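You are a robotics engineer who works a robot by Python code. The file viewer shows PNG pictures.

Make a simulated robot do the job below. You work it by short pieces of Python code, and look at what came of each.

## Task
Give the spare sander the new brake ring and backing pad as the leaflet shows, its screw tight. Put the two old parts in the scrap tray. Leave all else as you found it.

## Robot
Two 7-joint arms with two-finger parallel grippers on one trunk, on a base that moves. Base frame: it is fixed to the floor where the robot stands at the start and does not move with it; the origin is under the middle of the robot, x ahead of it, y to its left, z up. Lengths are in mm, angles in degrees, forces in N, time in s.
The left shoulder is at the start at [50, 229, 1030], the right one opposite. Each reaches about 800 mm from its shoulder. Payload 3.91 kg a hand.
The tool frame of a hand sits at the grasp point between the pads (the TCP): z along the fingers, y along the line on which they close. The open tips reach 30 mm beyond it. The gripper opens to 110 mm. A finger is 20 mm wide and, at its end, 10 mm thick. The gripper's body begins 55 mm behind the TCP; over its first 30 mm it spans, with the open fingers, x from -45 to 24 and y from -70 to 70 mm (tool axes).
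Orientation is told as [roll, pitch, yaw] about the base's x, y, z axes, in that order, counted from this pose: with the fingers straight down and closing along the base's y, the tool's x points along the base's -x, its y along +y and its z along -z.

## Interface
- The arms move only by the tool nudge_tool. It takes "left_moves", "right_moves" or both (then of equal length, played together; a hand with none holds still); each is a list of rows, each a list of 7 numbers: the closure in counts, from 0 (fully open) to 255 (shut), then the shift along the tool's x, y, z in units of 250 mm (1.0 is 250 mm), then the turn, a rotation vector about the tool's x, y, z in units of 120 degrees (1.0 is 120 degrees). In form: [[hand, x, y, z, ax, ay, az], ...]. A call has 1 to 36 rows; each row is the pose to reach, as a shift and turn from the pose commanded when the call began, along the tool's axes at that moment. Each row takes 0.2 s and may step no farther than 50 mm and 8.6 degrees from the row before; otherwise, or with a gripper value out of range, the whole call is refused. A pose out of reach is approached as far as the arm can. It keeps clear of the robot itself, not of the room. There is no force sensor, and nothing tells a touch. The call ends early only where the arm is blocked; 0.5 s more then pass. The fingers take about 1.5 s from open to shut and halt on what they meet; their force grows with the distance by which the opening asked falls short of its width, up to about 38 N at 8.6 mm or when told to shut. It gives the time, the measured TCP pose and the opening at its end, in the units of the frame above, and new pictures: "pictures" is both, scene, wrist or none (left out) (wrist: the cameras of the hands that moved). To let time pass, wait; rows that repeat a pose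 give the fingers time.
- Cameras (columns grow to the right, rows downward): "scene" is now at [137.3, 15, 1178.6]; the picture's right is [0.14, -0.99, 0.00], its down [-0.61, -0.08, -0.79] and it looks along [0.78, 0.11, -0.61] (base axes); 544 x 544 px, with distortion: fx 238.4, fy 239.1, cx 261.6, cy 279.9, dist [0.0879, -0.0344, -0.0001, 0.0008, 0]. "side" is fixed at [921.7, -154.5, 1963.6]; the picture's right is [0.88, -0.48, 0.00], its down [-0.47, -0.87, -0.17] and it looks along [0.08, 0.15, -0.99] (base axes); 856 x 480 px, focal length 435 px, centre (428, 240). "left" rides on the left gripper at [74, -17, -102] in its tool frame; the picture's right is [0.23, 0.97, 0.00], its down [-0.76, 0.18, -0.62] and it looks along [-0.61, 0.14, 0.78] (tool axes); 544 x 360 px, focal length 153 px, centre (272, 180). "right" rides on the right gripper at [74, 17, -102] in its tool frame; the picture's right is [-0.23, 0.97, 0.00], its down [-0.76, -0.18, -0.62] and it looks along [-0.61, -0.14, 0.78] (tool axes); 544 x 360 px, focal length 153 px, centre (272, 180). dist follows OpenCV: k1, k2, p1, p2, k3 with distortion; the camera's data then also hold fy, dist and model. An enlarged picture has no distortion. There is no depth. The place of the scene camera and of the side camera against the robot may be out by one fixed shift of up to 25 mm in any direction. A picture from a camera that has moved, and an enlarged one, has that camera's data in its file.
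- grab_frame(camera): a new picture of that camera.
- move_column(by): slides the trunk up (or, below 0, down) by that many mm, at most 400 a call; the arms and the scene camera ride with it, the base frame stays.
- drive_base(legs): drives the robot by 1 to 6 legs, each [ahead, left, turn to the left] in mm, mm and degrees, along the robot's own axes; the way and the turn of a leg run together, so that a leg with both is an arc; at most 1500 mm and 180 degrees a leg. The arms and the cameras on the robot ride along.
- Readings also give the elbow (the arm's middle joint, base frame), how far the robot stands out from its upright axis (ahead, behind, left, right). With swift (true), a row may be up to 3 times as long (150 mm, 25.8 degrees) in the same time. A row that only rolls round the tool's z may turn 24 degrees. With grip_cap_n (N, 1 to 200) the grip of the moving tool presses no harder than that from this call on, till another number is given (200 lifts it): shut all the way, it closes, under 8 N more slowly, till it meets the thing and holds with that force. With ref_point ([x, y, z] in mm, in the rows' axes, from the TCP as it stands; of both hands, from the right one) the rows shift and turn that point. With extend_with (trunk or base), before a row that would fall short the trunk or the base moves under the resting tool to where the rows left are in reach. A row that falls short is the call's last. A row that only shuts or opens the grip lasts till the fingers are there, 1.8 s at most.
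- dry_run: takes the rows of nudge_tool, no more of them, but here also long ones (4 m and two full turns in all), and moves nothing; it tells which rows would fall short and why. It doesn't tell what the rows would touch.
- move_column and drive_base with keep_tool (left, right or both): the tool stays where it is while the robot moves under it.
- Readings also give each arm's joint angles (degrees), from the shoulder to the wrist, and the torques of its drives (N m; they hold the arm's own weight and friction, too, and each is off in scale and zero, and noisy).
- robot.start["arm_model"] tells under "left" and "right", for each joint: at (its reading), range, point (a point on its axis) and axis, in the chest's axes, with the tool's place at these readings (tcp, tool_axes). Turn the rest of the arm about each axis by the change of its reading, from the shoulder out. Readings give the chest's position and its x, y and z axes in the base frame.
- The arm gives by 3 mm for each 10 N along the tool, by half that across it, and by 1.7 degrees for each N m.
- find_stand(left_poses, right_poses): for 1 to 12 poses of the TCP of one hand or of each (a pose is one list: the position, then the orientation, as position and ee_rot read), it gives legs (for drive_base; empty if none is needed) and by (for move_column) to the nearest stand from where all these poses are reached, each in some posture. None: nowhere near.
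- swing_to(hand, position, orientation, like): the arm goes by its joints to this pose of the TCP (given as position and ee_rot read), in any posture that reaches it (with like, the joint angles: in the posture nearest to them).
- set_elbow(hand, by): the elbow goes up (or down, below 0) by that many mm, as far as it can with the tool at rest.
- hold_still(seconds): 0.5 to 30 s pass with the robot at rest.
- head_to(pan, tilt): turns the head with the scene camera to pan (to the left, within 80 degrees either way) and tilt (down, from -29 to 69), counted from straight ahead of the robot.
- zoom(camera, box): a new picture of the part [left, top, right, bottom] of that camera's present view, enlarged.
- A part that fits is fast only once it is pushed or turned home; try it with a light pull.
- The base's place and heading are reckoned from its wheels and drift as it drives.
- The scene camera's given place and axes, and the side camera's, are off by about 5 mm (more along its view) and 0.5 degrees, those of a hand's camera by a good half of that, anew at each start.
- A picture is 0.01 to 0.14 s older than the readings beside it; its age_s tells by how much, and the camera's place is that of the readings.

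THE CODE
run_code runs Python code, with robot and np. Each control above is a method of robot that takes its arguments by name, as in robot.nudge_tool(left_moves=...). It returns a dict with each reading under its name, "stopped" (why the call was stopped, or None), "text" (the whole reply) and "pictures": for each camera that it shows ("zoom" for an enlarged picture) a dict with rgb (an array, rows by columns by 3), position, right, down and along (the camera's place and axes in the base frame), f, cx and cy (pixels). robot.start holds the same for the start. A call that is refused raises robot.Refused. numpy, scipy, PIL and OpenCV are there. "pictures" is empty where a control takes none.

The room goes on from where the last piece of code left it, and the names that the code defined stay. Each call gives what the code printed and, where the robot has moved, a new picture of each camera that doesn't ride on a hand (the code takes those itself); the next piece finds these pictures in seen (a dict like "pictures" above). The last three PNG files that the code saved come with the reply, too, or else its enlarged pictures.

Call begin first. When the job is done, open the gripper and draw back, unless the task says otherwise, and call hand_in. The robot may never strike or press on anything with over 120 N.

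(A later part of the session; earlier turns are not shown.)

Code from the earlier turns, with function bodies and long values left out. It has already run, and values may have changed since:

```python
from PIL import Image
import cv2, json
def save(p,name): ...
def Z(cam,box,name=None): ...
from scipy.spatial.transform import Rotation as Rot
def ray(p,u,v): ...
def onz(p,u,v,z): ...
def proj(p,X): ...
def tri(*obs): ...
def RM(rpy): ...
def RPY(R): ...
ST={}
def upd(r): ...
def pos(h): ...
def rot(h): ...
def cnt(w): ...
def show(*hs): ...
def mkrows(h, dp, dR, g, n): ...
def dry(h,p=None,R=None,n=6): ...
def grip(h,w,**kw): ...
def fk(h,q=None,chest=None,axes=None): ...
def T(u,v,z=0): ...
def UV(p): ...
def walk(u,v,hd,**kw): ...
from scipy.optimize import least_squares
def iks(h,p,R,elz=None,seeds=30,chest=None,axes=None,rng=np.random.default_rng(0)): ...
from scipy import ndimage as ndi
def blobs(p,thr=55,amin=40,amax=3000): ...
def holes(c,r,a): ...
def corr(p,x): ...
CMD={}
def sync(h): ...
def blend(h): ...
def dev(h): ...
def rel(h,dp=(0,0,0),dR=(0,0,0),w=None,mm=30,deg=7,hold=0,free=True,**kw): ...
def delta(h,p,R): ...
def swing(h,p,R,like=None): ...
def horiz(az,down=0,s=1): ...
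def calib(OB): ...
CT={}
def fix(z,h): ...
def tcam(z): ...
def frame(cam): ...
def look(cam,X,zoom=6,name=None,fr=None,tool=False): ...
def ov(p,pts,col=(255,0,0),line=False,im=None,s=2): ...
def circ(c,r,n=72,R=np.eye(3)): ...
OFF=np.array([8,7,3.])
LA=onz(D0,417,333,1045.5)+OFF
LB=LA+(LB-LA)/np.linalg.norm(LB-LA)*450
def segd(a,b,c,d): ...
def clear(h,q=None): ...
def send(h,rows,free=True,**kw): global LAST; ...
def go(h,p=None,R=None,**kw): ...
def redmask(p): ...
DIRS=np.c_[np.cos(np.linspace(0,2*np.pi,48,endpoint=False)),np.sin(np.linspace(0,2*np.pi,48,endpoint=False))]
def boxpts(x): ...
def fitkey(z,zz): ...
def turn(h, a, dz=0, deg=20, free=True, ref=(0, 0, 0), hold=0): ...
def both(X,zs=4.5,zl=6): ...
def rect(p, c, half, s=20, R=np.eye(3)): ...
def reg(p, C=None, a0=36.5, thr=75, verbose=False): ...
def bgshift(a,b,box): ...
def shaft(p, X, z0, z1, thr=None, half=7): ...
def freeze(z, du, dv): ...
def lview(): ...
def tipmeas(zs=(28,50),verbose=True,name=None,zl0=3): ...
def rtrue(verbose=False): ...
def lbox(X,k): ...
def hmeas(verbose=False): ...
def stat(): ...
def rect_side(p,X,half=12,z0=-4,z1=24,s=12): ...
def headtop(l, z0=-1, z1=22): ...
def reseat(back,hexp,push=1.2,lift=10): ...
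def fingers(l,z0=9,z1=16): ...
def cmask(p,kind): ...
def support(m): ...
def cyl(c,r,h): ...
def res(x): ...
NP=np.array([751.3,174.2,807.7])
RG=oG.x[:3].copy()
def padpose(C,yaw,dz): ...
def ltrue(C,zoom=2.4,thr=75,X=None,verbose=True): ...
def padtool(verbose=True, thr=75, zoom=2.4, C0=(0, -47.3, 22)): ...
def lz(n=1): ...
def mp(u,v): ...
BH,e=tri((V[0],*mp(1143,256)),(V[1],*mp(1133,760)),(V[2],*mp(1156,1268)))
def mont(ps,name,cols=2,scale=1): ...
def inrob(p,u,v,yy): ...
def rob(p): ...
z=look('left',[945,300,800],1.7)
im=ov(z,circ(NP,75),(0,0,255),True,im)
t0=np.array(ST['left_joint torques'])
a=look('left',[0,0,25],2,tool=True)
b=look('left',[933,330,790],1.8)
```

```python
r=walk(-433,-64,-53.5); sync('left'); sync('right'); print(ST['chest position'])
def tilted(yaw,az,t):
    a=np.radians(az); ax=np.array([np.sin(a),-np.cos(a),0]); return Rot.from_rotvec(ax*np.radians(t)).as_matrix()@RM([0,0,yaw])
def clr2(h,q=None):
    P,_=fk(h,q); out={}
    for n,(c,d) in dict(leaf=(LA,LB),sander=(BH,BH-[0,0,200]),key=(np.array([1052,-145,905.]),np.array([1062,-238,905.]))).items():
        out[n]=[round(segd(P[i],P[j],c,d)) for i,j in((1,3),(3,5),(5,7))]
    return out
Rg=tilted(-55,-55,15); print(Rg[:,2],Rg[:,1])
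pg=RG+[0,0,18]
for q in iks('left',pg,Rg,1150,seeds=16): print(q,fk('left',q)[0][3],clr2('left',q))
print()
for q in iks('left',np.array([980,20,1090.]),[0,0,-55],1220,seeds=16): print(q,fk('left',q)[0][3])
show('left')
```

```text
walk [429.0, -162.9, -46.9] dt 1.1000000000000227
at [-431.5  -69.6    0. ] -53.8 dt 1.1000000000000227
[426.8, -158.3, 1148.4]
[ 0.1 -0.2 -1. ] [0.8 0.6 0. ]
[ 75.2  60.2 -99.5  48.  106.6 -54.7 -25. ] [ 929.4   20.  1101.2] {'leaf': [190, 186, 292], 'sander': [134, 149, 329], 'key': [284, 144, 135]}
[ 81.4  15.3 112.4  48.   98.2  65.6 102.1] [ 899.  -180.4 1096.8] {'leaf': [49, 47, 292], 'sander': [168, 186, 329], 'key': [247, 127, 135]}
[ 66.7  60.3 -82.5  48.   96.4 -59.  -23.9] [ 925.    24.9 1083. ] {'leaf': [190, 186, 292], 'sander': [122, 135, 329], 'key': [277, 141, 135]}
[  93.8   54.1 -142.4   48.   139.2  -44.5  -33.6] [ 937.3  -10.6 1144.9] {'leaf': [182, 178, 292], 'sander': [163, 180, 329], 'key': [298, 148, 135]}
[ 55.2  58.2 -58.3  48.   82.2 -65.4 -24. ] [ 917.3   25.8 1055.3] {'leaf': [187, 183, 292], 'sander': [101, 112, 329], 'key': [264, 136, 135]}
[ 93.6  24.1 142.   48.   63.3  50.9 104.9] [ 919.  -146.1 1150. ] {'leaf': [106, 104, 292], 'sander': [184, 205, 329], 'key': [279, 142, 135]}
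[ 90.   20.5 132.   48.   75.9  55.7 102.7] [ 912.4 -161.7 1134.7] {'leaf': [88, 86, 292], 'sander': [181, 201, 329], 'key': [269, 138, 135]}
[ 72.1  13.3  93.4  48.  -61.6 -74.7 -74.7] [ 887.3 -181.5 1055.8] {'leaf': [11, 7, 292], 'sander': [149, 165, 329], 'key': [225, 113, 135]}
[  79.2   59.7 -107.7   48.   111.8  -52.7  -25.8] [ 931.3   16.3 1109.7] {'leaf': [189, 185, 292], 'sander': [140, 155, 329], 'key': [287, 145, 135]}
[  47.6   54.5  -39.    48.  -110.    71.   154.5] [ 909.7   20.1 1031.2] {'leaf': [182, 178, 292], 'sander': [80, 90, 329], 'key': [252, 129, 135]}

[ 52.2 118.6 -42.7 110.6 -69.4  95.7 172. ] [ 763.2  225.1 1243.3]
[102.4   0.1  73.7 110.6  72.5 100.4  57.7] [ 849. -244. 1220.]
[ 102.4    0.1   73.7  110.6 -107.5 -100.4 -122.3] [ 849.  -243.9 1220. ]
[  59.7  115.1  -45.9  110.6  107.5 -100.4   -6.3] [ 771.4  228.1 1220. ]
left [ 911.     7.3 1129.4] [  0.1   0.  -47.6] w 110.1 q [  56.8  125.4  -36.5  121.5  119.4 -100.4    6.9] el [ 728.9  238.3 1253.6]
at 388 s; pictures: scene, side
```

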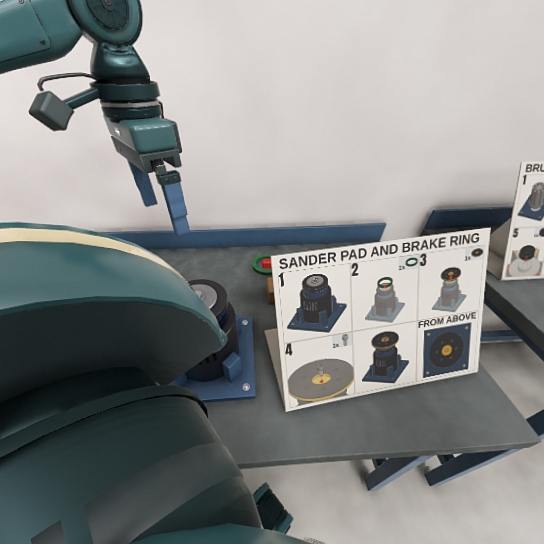

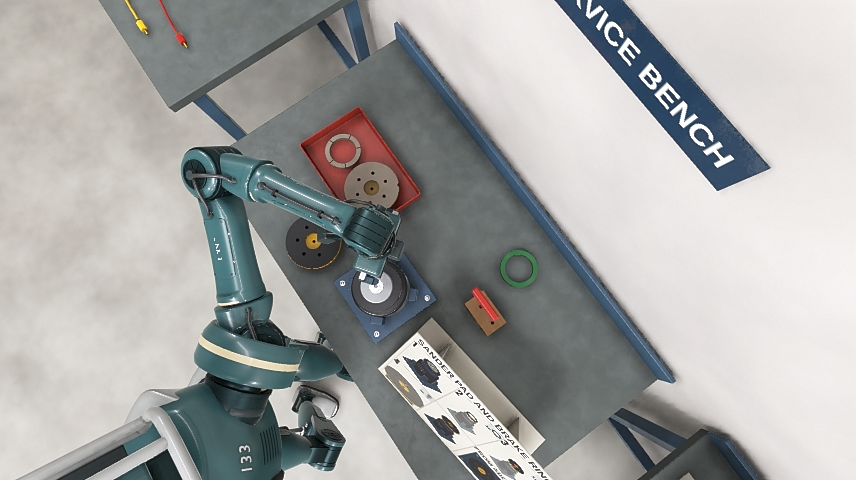

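```python
Rg=tilted(-55,-55,10); tgt=np.array([1130,-90,1060.])
sol=[q for q in iks('left',tgt,Rg,1230,seeds=24) if 40<q[1]<110 and q[5]<0 and q[2]<0]; q1_=min(sol,key=lambda q:abs(fk('left',q)[0][3][2]-1230)); print(q1_)
q0=np.array(ST['left_joint angles'])
for s in np.linspace(0,1,6):
    P,Q=fk('left',q0+(q1_-q0)*s); print(round(s,2),P[3],P[-1])
swing('left',tgt,Rg,q1_); show('left'); print(clr2('left'))
go('left',RG+[0,0,190],Rg); show('left'); print(clr2('left'))
go('left',RG+[0,0,100],Rg); show('left'); print(clr2('left'))
g1=look('left',RG,3)
def fitring(p,c0,h=11.6,r=50.3,fixz=True):
    s_=support(cmask(p,'green'))
    o=least_squares(lambda x:np.r_[(proj(p,cyl(x,r,h))@DIRS.T).max(0)-s_,(x[2]-c0[2])*(3 if fixz else 0.01)],c0,loss='soft_l1'); return o.x,round(o.cost,1)
print(fitring(g1,RG),fitring(g1,RG,fixz=False)); save(g1,'a.png')
```

```text
[ 129.6   80.9 -117.9   79.8   95.6  -92.2  -10.3]
0.0 [ 725.6  237.2 1254.7] [ 910.4    8.5 1128.7]
0.2 [ 757.2  239.9 1199.3] [ 956.3    3.8 1096.1]
0.4 [ 795.6  223.3 1160.7] [1000.4  -18.4 1063.6]
0.6 [ 834.7  193.9 1144.8] [1042.6  -50.5 1041.5]
0.8 [ 867.6  159.7 1153.2] [1084.9  -79.1 1038. ]
1.0 [ 888.   128.4 1183.2] [1130.   -89.9 1060. ]
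left [1131.2  -88.6 1060.1] [ -0.4 -10.  -54.9] w 110.1 q [ 115.3   81.9 -101.7   79.8   93.2  -94.   -10.3] el [ 889.8  126.1 1173.5]
{'leaf': [277, 281, 251], 'sander': [217, 251, 289], 'key': [415, 349, 182]}
left [1201.  -157.5  983.9] [  0.3  -9.9 -55. ] w 110.1 q [  99.5   63.4 -102.8   54.1   98.8  -79.5  -18.4] el [ 930.    32.4 1174.6]
{'leaf': [223, 227, 297], 'sander': [189, 214, 362], 'key': [345, 278, 166]}
left [1203.1 -157.4  889.6] [  0.4 -10.  -54.9] w 110.1 q [  86.6   61.5 -102.5   50.9  101.9  -67.6  -20.6] el [ 932.7   23.3 1143. ]
{'leaf': [205, 201, 293], 'sander': [168, 186, 351], 'key': [314, 208, 147]}
(array([1201. , -149.6,  793.3]), np.float64(8.2)) (array([1201. , -149.6,  793.5]), np.float64(7.1))
at 393 s; pictures: scene, side, a.png
```

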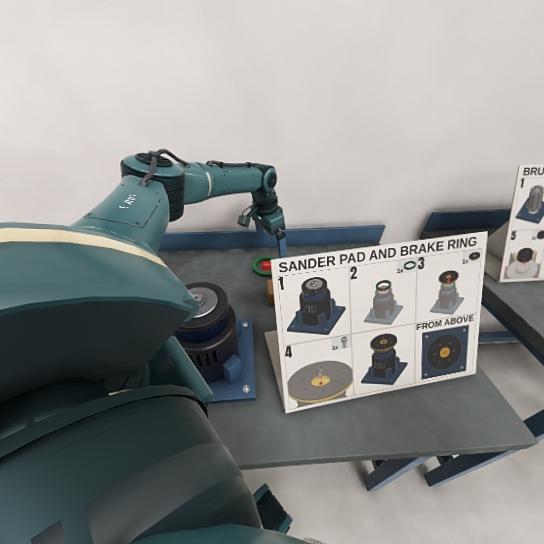

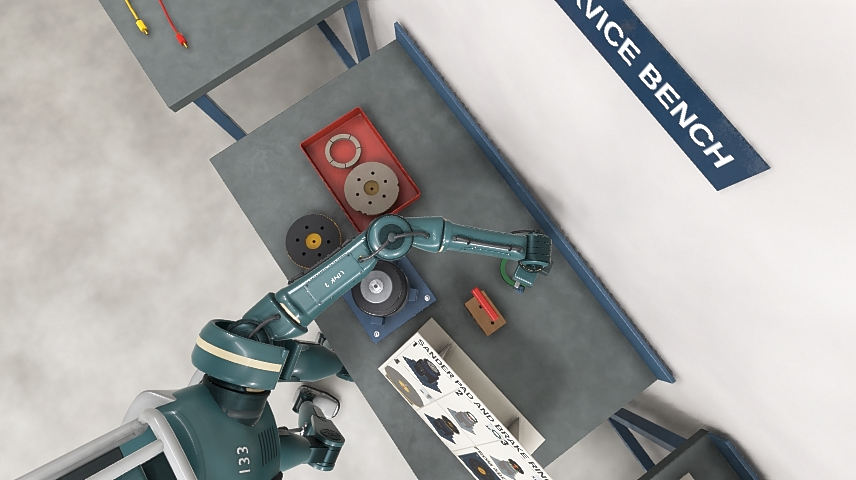

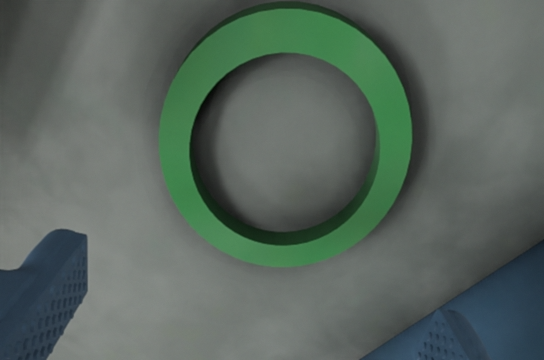

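```python
RG2=np.array([1201,-149.6,793.3]); pg=RG2+[0,0,-3.5]-26*Rg[:,2]
go('left',pg+[0,0,22],Rg,mm=12); print(clr2('left'))
def lcam(z):
    q=dict(z); t,Rc=CT['left']; R=CMD['left'][1]; q['position']=CMD['left'][0]+R@t; q['right'],q['down'],q['along']=(R@Rc).T; return q
g2=look('left',RG2,2.1); c,e=fitring(lcam(g2),RG2,fixz=False); print(c,e)
pg=np.r_[c[:2],(c[2]+793.3)/2]+[0,0,-3.5]-26*Rg[:,2]
go('left',pg+[0,0,10],Rg,mm=6); go('left',pg,Rg,mm=3); print(dev('left'),clr2('left'))
g3=look('left',RG2,2.1); print(fitring(lcam(g3),RG2,fixz=False))
mont([g2,g3],'a.png',scale=1.5)
```

```text
{'leaf': [195, 190, 293], 'sander': [150, 164, 338], 'key': [296, 167, 141]}
[1199.2 -148.3  794.8] 3.8
(array([ 0.4, -0.1,  1.9]), array([ 0.3, -0.2,  0.1])) {'leaf': [192, 187, 293], 'sander': [144, 158, 333], 'key': [290, 154, 137]}
(array([1200. , -148.9,  791.7]), np.float64(5.9))
at 396 s; pictures: scene, side, a.png
```

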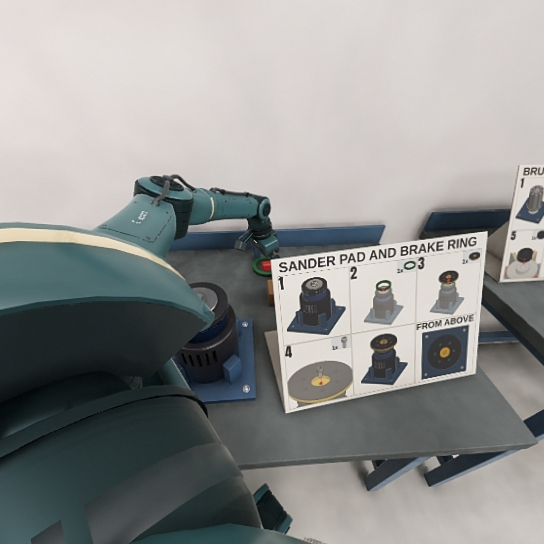

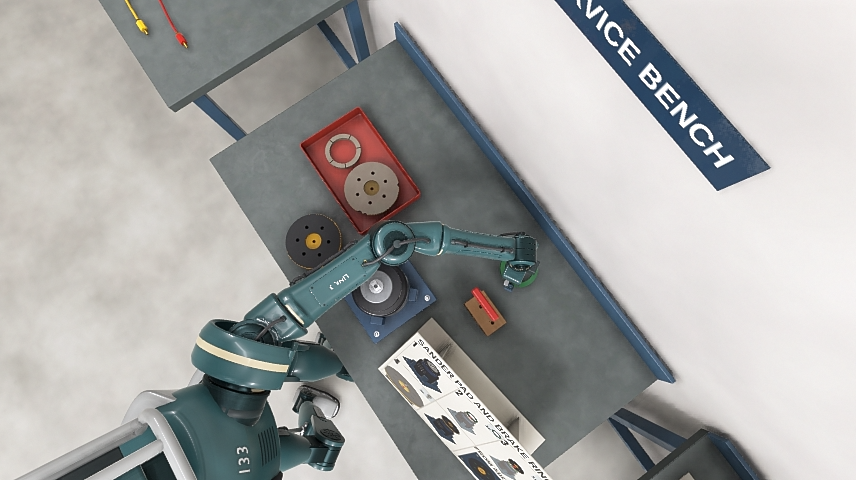

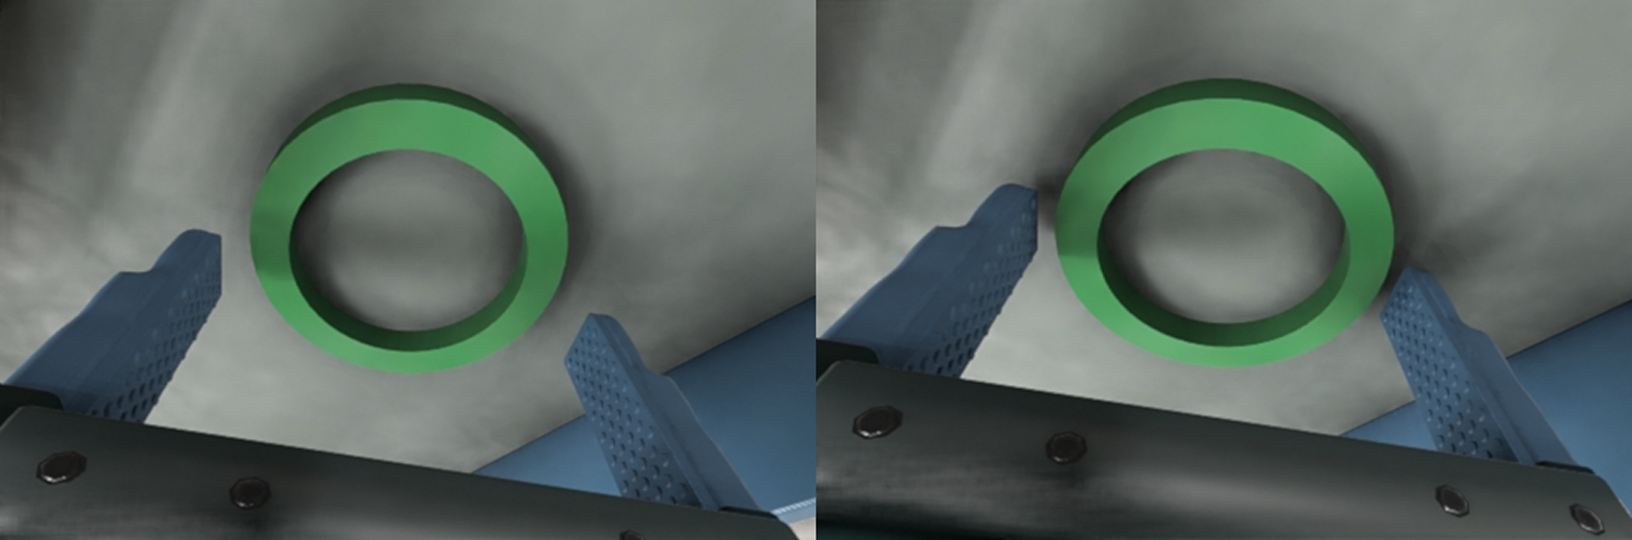

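```python
rel('left',[0.5,-0.4,-2],free=False); print(dev('left')); print(grip('left',0,grip_cap_n=20))
rel('left',[0,0,15],mm=4,free=False); rel('left',[0,0,60]); rel('left',[0,0,130]); print(ST['left_gripper_width'],clr2('left'))
def edgepts(m):
    m=m.astype(np.uint8); cs,hi=cv2.findContours(m,cv2.RETR_CCOMP,cv2.CHAIN_APPROX_NONE); return cs
def ringtool(name=None):
    z=look('left',[0,0,25],2.1,tool=True); t=tcam(z); m=cmask(z,'green'); s_=support(m)
    hole=ndi.binary_fill_holes(m)&~m; L,n=ndi.label(hole); hole=L==(np.argmax(ndi.sum(hole,L,range(1,n+1)))+1)
    hp=max(cv2.findContours(hole.astype(np.uint8),cv2.RETR_EXTERNAL,cv2.CHAIN_APPROX_NONE)[0],key=len)[::12,0].astype(float)
    def geo(x):
        R=Rot.from_euler('xy',x[3:5],degrees=True).as_matrix(); return R
    def f(x):
        R=geo(x); P=np.r_[circ(x[:3],50.3,120,R),circ(x[:3]+R[:,2]*x[6],50.3,120,R)]
        out=[(proj(t,P)@DIRS.T).max(0)-s_]; rr=[]
        for u,v in hp:
            o,d=ray(t,u,v); o=R.T@(o-x[:3]); d=R.T@d
            rr.append(max(np.linalg.norm((o+d*(zz-o[2])/d[2])[:2]) for zz in(0,x[6]))-x[5]+0.2)
        return np.r_[out[0],np.array(rr)*2.2,(x[6]-11.8)*1]
    o=least_squares(f,[0,0,22,0,10,38,11.8],loss='soft_l1'); print('ring in tool',o.x.round(2).tolist(),round(o.cost,1))
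    if name:
        R=geo(o.x); im=ov(t,circ(o.x[:3],50.3,72,R),line=True); im=ov(t,circ(o.x[:3],o.x[5],72,R),line=True,im=im); Image.fromarray(im).save(name)
    return o.x,geo(o.x)
xr,Rr=ringtool('a.png'); print('axis in world',CMD['left'][1]@Rr[:,2]*100)
```

```text
(array([ 0.5, -1. ,  0.4]), array([ 0.3, -0.2,  0.1]))
98.1
98.1 {'leaf': [235, 245, 300], 'sander': [198, 226, 360], 'key': [361, 308, 185]}
ring in tool [-0.4, 0.2, 23.89, 0.33, 10.29, 38.2, 11.43] 6.9
axis in world [  -0.6    0.  -100. ]
at 402 s; pictures: scene, side, a.png
```

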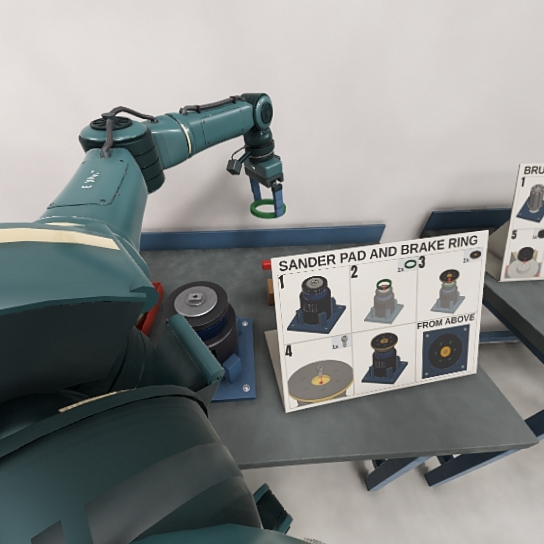

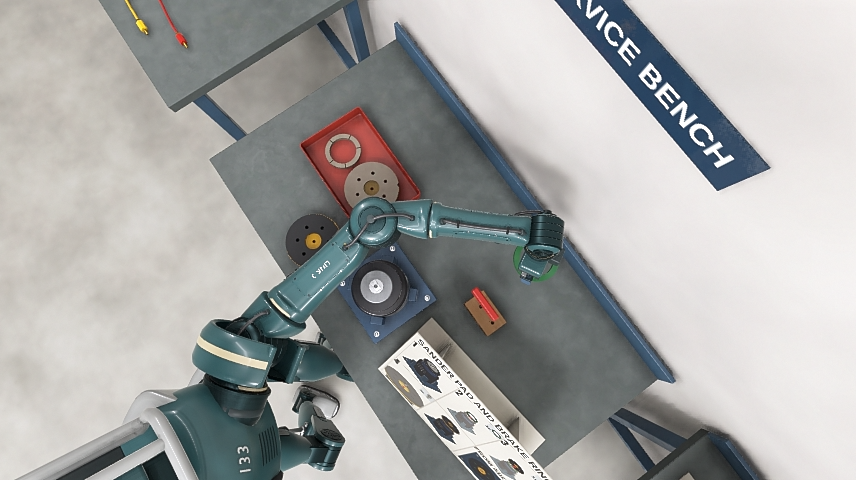

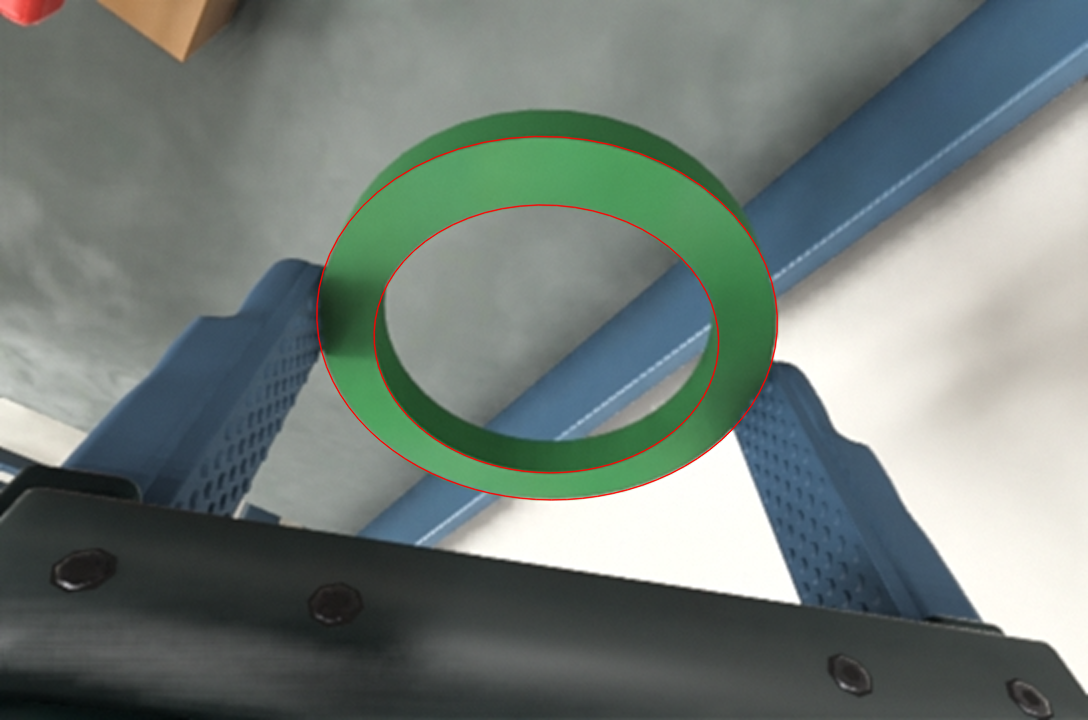

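```python
go('left',[1100,-60,1100],Rg); upd(robot.move_column(by=80)); sync('left'); sync('right')
go('left',rob([380,380,1170]),Rg); show()
r=walk(-460,-60,-53.8); r=walk(-460,-60,12); r=walk(-442,0,12); sync('left'); sync('right'); show()
upd(robot.head_to(pan=-15,tilt=40)); print(ST['chest position']); xr,Rr=ringtool()
```

```text
STOPPED: the arm was blocked (the scanner: something stands in the trunk's way); the commanded pose is now the measured one
left [ 966.2 -179.4 1169.9] [  0.  -10.2 -55.3] w 98.1 q [ 114.6   78.4  -84.5  111.1  101.4 -106.3   26.3] el [ 896.3  111.3 1221.5]
right [ 376.2 -663.6 1255.8] [   0.     0.1 -124.6] w 11.6 q [ 166.4   67.6 -132.2  102.8  -58.6  114.3  -70.2] el [ 120.6 -576.1 1314. ]
walk [398.3, -152.8, -46.9] dt 1.3000000000000114
at [-460.7  -55.9    0. ] -53.8 dt 1.3000000000000114
walk [401.0, -158.0, -46.7] dt 1.1000000000000227
at [-462.3  -57.2    0. ] 11.299999999999999 dt 4.199999999999989
walk [413.5, -98.1, 18.3] dt 1.5
at [-439.1   -3.4    0. ] 11.4 dt 1.5
left [ 655.8  383.3 1170.1] [ -0.1 -10.3   9.8] w 98.1 q [ 114.6   78.4  -84.5  111.   101.4 -106.3   26.2] el [ 359.9  443.1 1225.1]
right [ 845.9 -357.  1254.6] [  0.1   0.  -59.6] w 11.6 q [ 166.4   67.6 -132.2  102.8  -58.7  114.4  -70.2] el [ 660.2 -553.9 1314.4]
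[411.0, -96.8, 1187.0]
ring in tool [-0.42, 0.17, 23.61, 0.31, 10.47, 38.33, 11.98] 11.5
at 416 s; pictures: scene, side, 716_zoom.png
```

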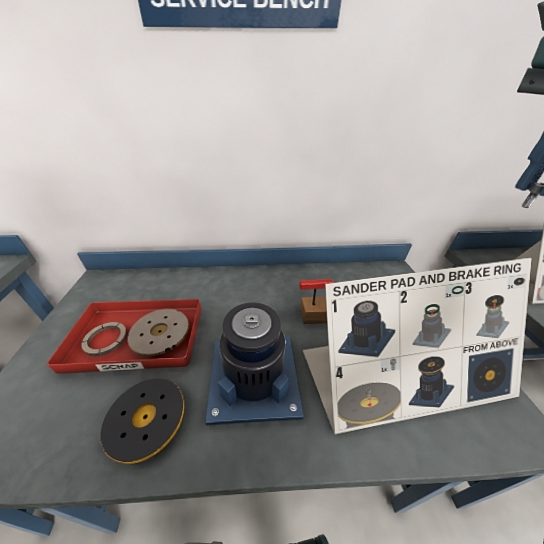

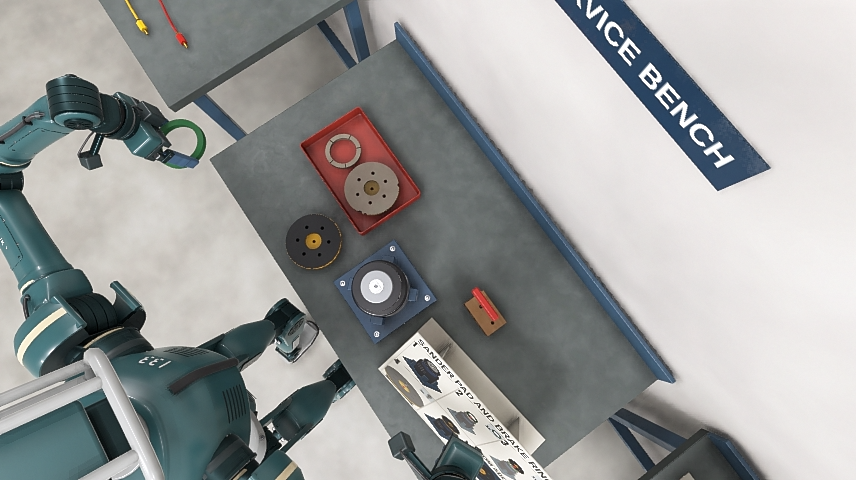

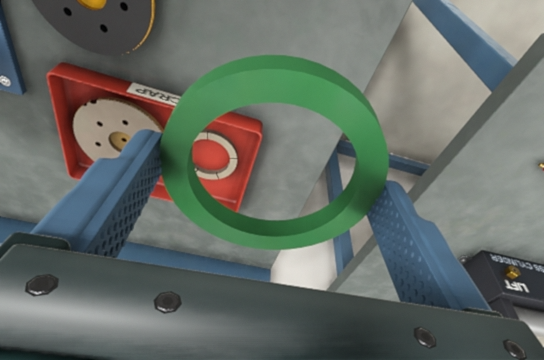

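```python
upd(robot.move_column(by=50)); sync('left'); sync('right'); print(ST['chest position'])
Rp=tilted(-10,-10,10.35)
def ringpose(c,ztop): return np.r_[c[:2],ztop]-Rp@xr[:3]
go('left',[820,100,1120],Rp); go('left',ringpose(BH,1060),Rp); show('left')
def findhole(p,X,thr=70,rad=14):
    b=blobs(p,thr,30,8000); W=np.array([onz(p,u,v,X[2]) for u,v,a in b]); k=np.argmin(np.linalg.norm(W-X,axis=1))
    if np.linalg.norm(W[k]-X)>rad: raise RuntimeError('no hole')
    return W[k],b[k]
v1=look('left',BH,3); c1=findhole(lcam(v1),BH); print(c1)
go('left',ringpose(c1[0],1015),Rp,mm=12); v2=look('left',c1[0],2.3); c2=findhole(lcam(v2),c1[0]); print(c2)
def ovsp(p,c,s=2):
    im=None
    for r_,dz,col in [(16,-6,(255,0,0)),(36.5,-9,(255,255,0)),(56,-13,(255,0,255))]: im=ov(p,circ(c+[0,0,dz],r_),col,True,im,s=s)
    return im
mont([ovsp(lcam(v1),c1[0]),ovsp(lcam(v2),c2[0])],'a.png',cols=1)
```

```text
[410.5, -96.7, 1235.5]
left [ 850.6  -35.1 1083.4] [  0.1 -10.6 -10. ] w 98.0 q [ 98.8   4.6 -93.3  89.4  89.9 -81.7  56.8] el [ 675.6  238.2 1280.8]
Traceback (most recent call last):
  File "code73", line 10, in <module>
    v1=look('left',BH,3); c1=findhole(lcam(v1),BH); print(c1)
                             ~~~~~~~~^^^^^^^^^^^^^
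  File "code73", line 8, in findhole
    if np.linalg.norm(W[k]-X)>rad: raise RuntimeError('no hole')
                                   ^^^^^^^^^^^^^^^^^^^^^^^^^^^^^
RuntimeError: no hole
at 422 s; pictures: scene, side, 722_zoom.png
```

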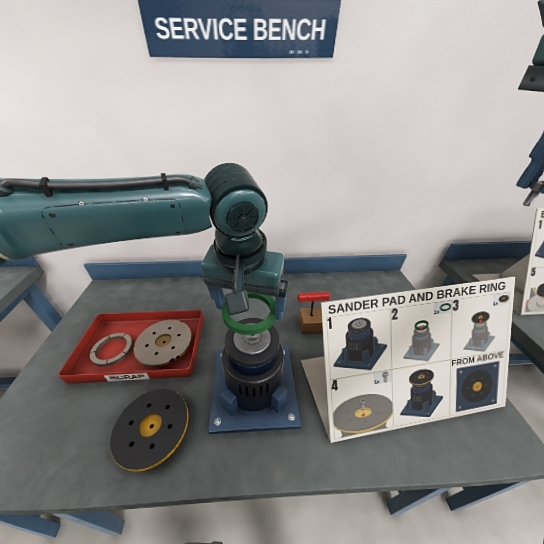

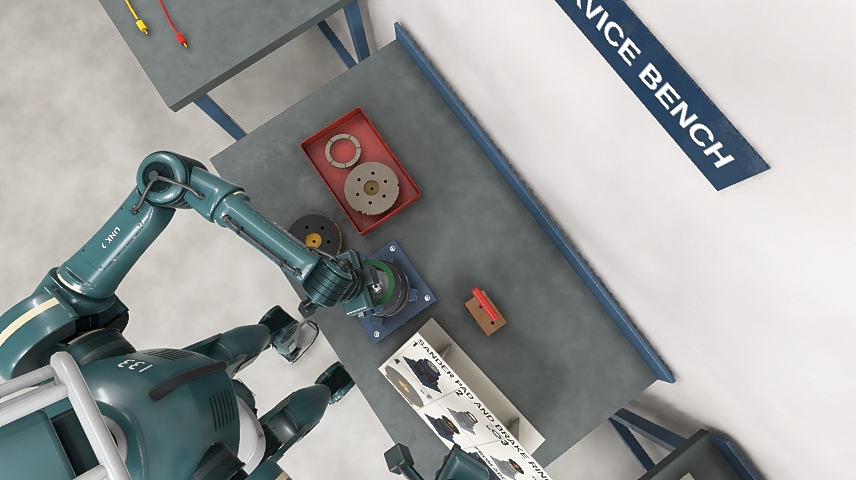

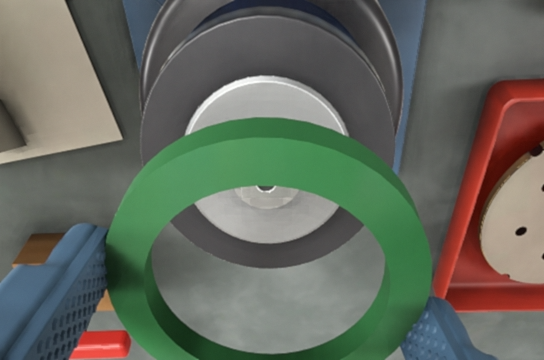

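```python
go('left',ringpose(BH,1022),Rp,mm=12); v1=look('left',BH,2.5); c1=findhole(lcam(v1),BH); print(c1)
go('left',ringpose(c1[0],1005),Rp,mm=6); v2=look('left',c1[0],2.3); c2=findhole(lcam(v2),c1[0]); print(c2)
def ovsp(p,c,s=2):
    im=None
    for r_,dz,col in [(16,-6,(255,0,0)),(36.5,-9,(255,255,0)),(56,-13,(255,0,255))]: im=ov(p,circ(c+[0,0,dz],r_),col,True,im,s=s)
    return im
mont([ovsp(lcam(v1),c1[0]),ovsp(lcam(v2),c2[0])],'a.png',cols=1); s=look('scene',BH,6,'b.png')
```

```text
(array([854.8, -37.6, 984.2]), array([266.5, 180. , 156. ]))
(array([855.8, -37.2, 984.2]), array([272.7, 182.5, 129. ]))
at 424 s; pictures: scene, side, a.png, b.png
```

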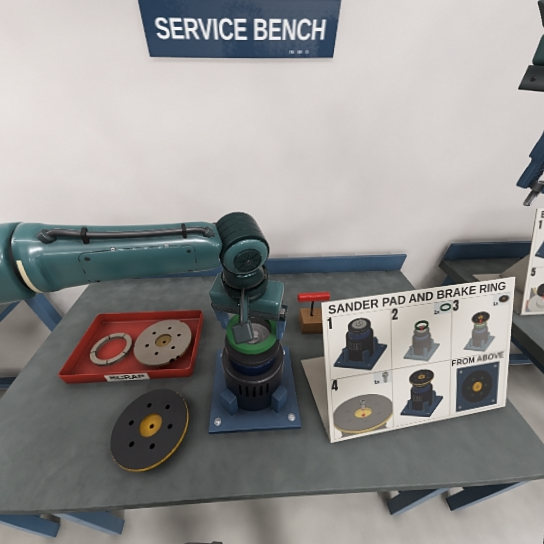

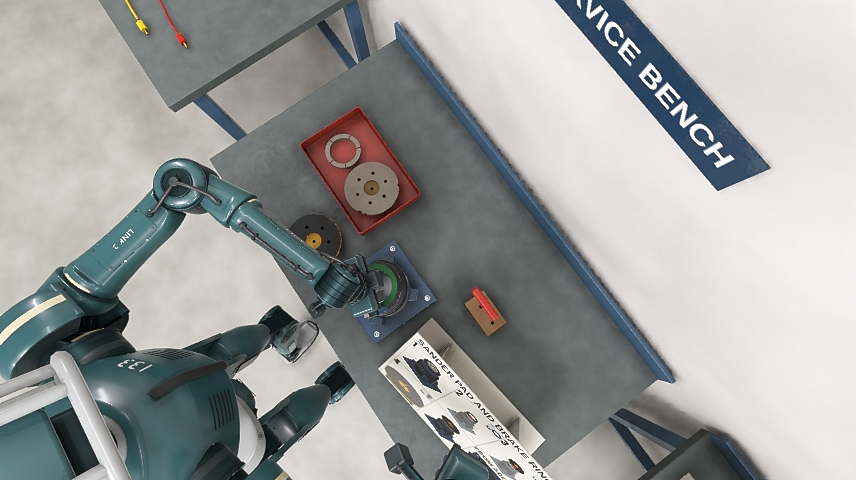

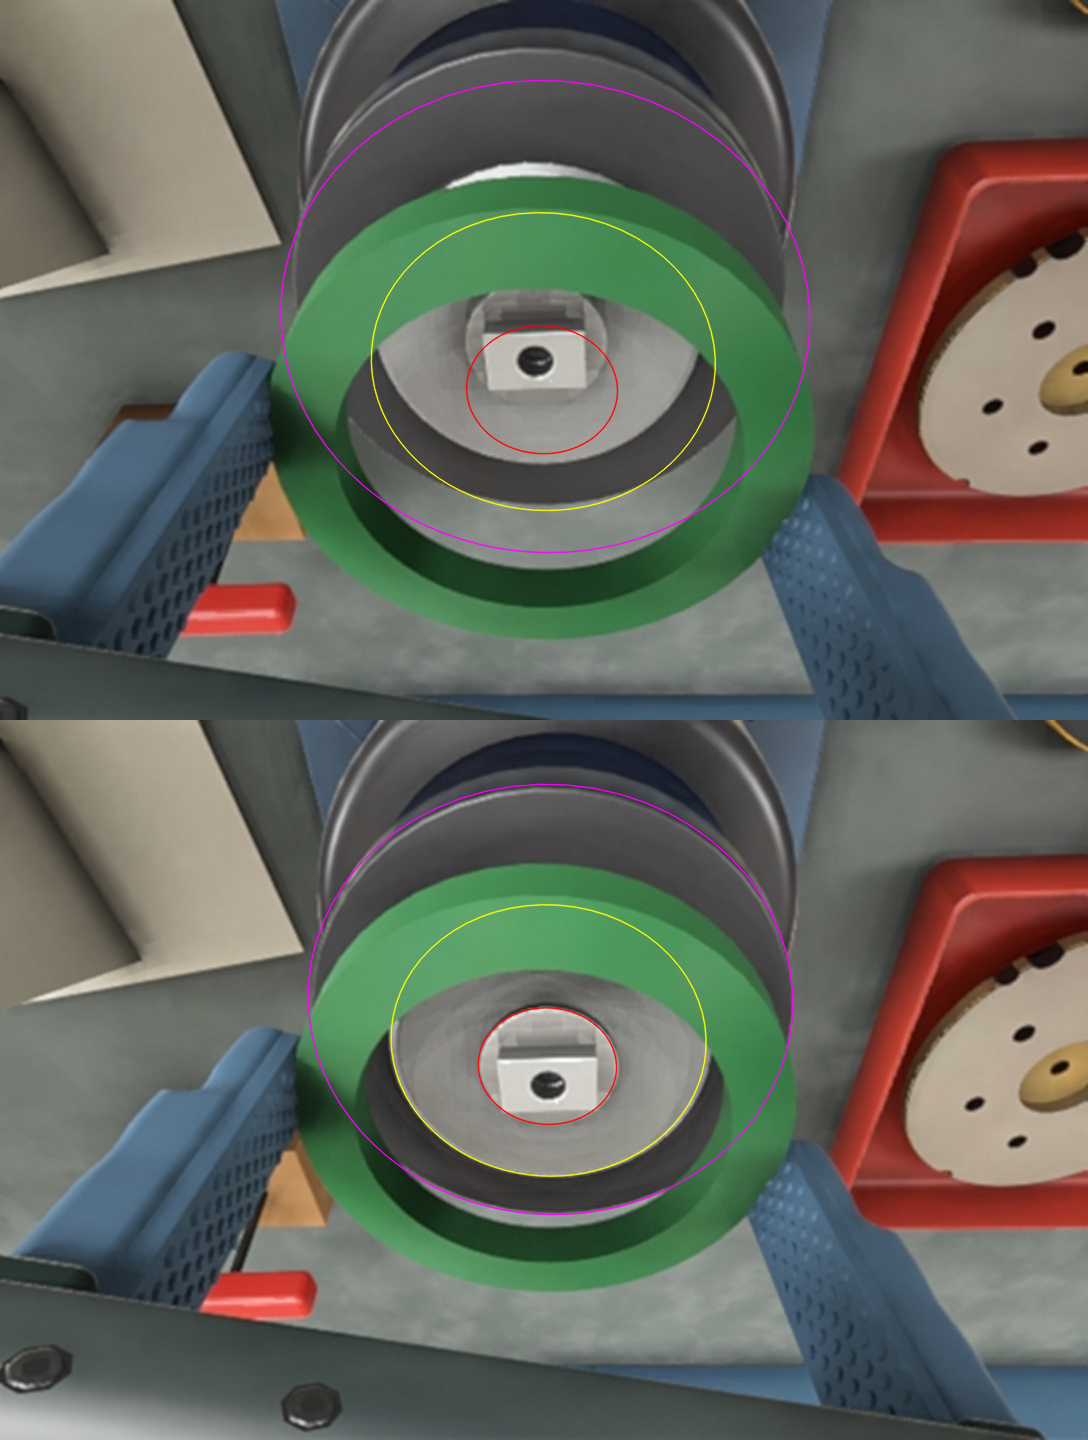

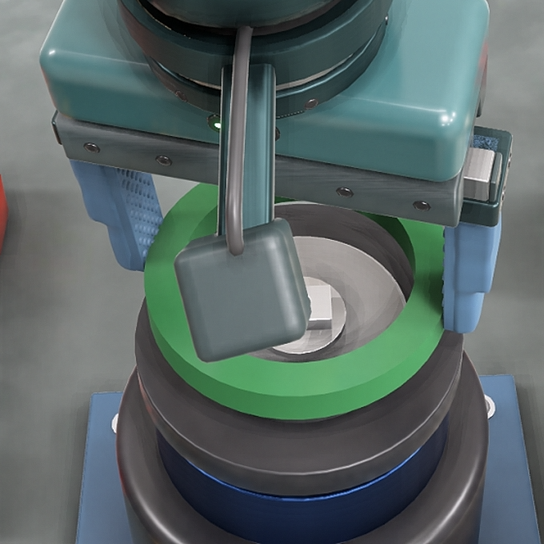

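```python
def lcam(z):
    q=dict(z); t,Rc=CT['left']; R=z['cR']; q['position']=z['cp']+R@t; q['right'],q['down'],q['along']=(R@Rc).T; return q
def ringoff():
    v=look('left',[0,0,25],2.3,tool=True); c,b=findhole(lcam(v),BH); rc=CMD['left'][0]+CMD['left'][1]@xr[:3]; return (c-rc)[:2],rc[2],v,c
go('left',ringpose(c2[0],990.5),Rp,mm=4,free=False); d,zt,v,c=ringoff(); print(d,zt)
if np.linalg.norm(d)>0.4: rel('left',np.r_[d,0],free=False); d,zt,v,c=ringoff(); print(d,zt)
t0=np.array(ST['left_joint torques']); A=[ovsp(lcam(v),c)]
for dz in (2.5,2.5,2,1.5):
    rel('left',[0,0,-dz],mm=1.5,free=False); d,zt,v,c=ringoff(); dt=np.array(ST['left_joint torques'])-t0; print(d,zt.round(1),dev('left'),dt)
    if dt[0]<-2.2: break
A.append(ovsp(lcam(v),c)); mont(A,'a.png',cols=1); s=look('scene',BH,6,'b.png'); ringtool()
```

```text
[1.  0.5] 990.5
[ 0.  -0.8] 990.5
[ 0.2 -1.4] 988.0 (array([ 0.1, -0.8, -0. ]), array([0. , 0.2, 0.1])) [ 0.1  1.1 -0.3  0.5 -0.1  0.1  0. ]
[ 0.2 -0.4] 985.5 (array([0.3, 0.2, 0.2]), array([-0.1,  0.3,  0.1])) [ 0.1  0.  -0.5 -0.1 -0.  -0.   0. ]
[ 0.  -0.8] 983.5 (array([ 0.1, -0.4,  0.3]), array([-0.2,  0.1,  0.1])) [-0.5  0.2 -1.2  0.9  0.2 -0.2  0.1]
[-1.2 -0.8] 982.0 (array([ 0.1, -0.5,  1.6]), array([-0.1,  0.1, -0. ])) [-2.6 -0.5 -2.   0.9  0.5 -0.4 -0. ]
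ring in tool [0.73, -0.03, 23.19, 0.46, 8.43, 36.74, 8.65] 55.5
at 428 s; pictures: scene, side, a.png, b.png
```

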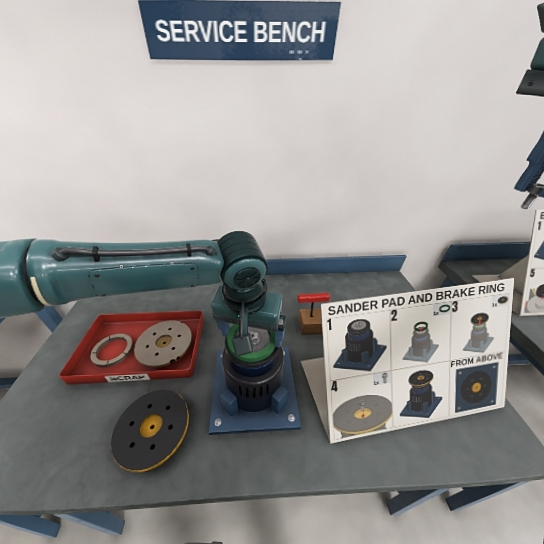

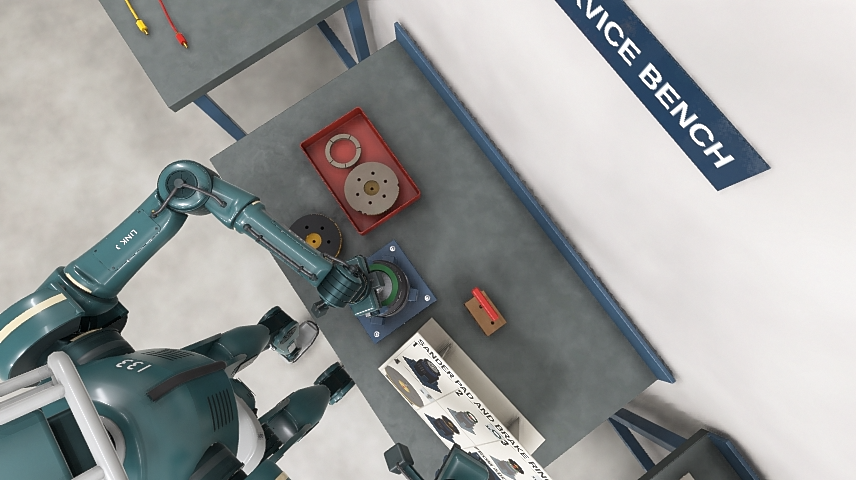

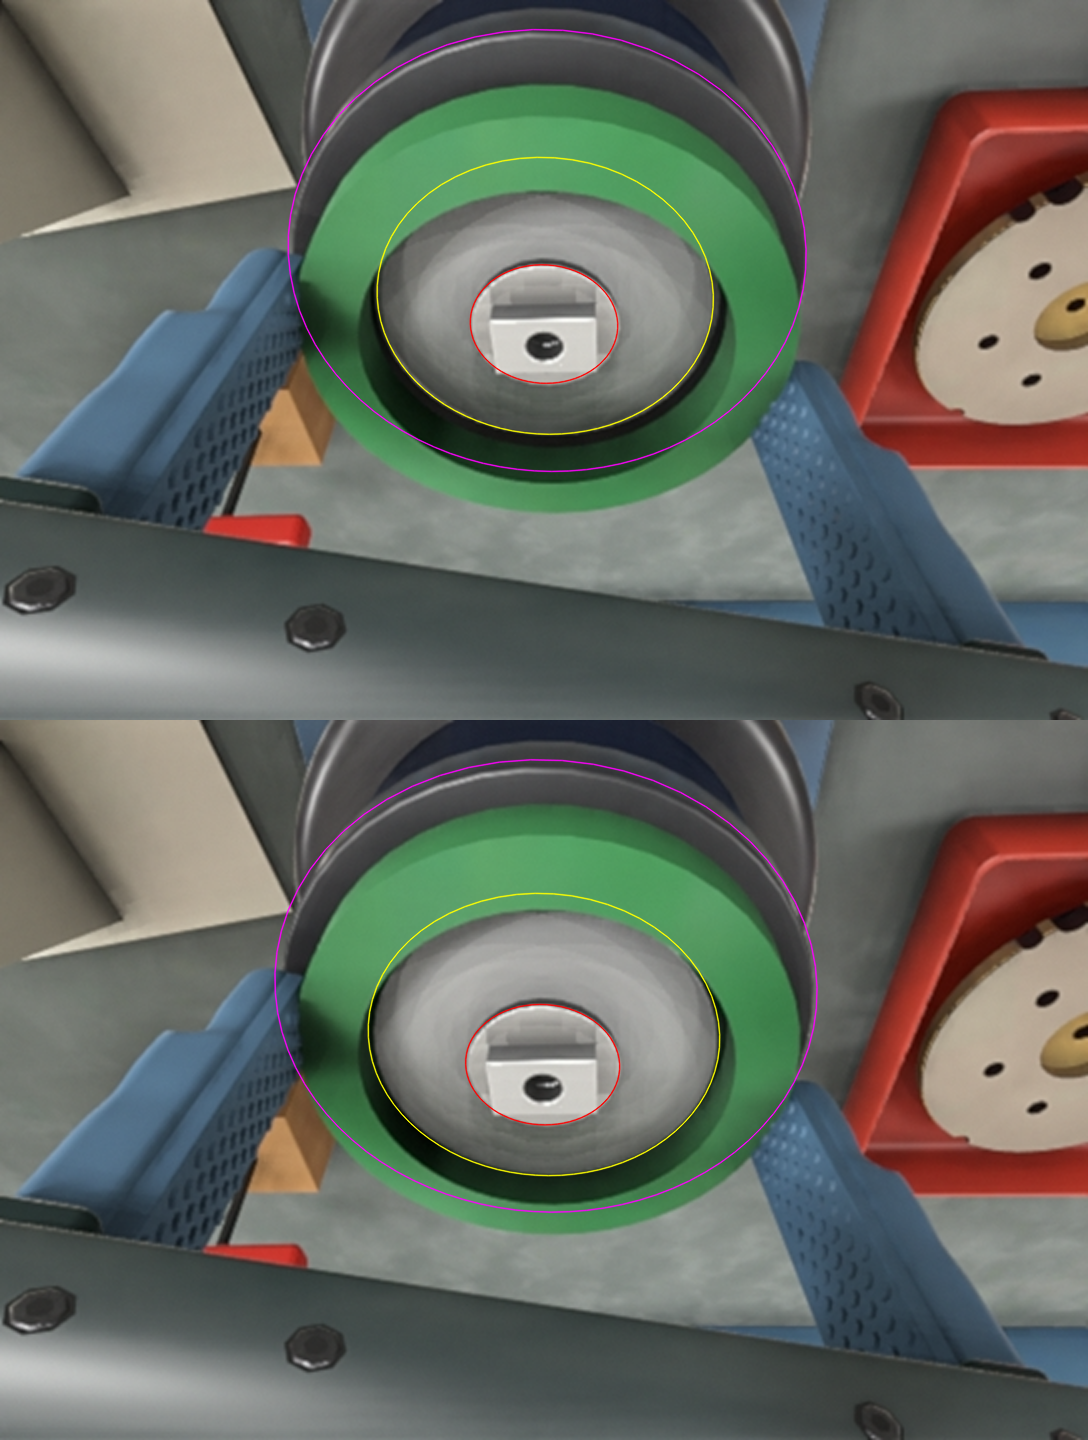

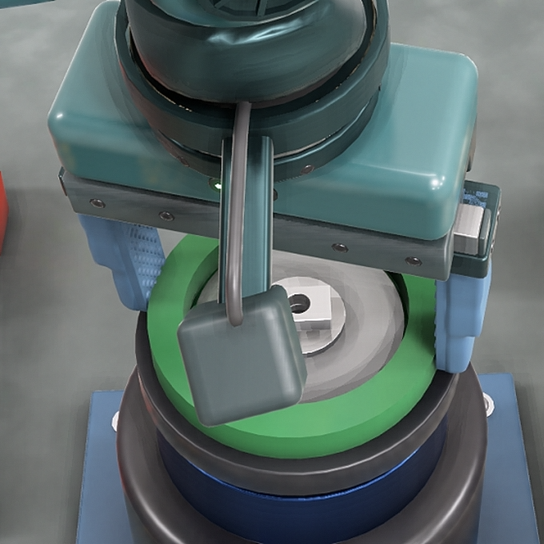

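```python
rel('left',[0,0,-1.5],free=False); print(dev('left'),np.array(ST['left_joint torques'])-t0)
rel('left',[0,0,2.6],free=False); grip('left',110,grip_cap_n=200); rel('left',[0,0,25],mm=8,free=False)
go('left',[856,-37,1045],[0,0,0])
SP2=[]
for yaw in (0,-90,90):
    go('left',[856,-37,1045],[0,0,yaw]); v=look('left',BH,2.7); v6=look('left',BH,6); c,b=findhole(lcam(v6),BH,thr=90); SP2.append((v,v6,b)); print(c,fitring(lcam(v),c-[0,0,1],h=12,fixz=False))
BH2,e=tri(*[(v6,b[0],b[1]) for v,v6,b in SP2]); print(BH2,e)
sd=look('side',BH-OFF,6)
mont([x[0] for x in SP2]+[rect(x[1],BH2,17,s=16) for x in SP2],'a.png',cols=3)
```

```text
(array([ 0.1, -0.5,  2.9]), array([-0.1,  0.1, -0. ])) [-3.1 -0.6 -2.7  0.9  0.5 -0.1  0. ]
[856.8 -37.6 984.2] (array([856.2, -37.3, 984.4]), np.float64(5.2))
[857.1 -37.8 984.2] (array([857. , -37.4, 983.2]), np.float64(3.0))
[856.8 -38.4 984.2] (array([856.6, -37.9, 984.3]), np.float64(7.7))
[857.  -37.8 983.5] [0.5, 0.1, 0.5]
at 438 s; pictures: scene, side, a.png
```

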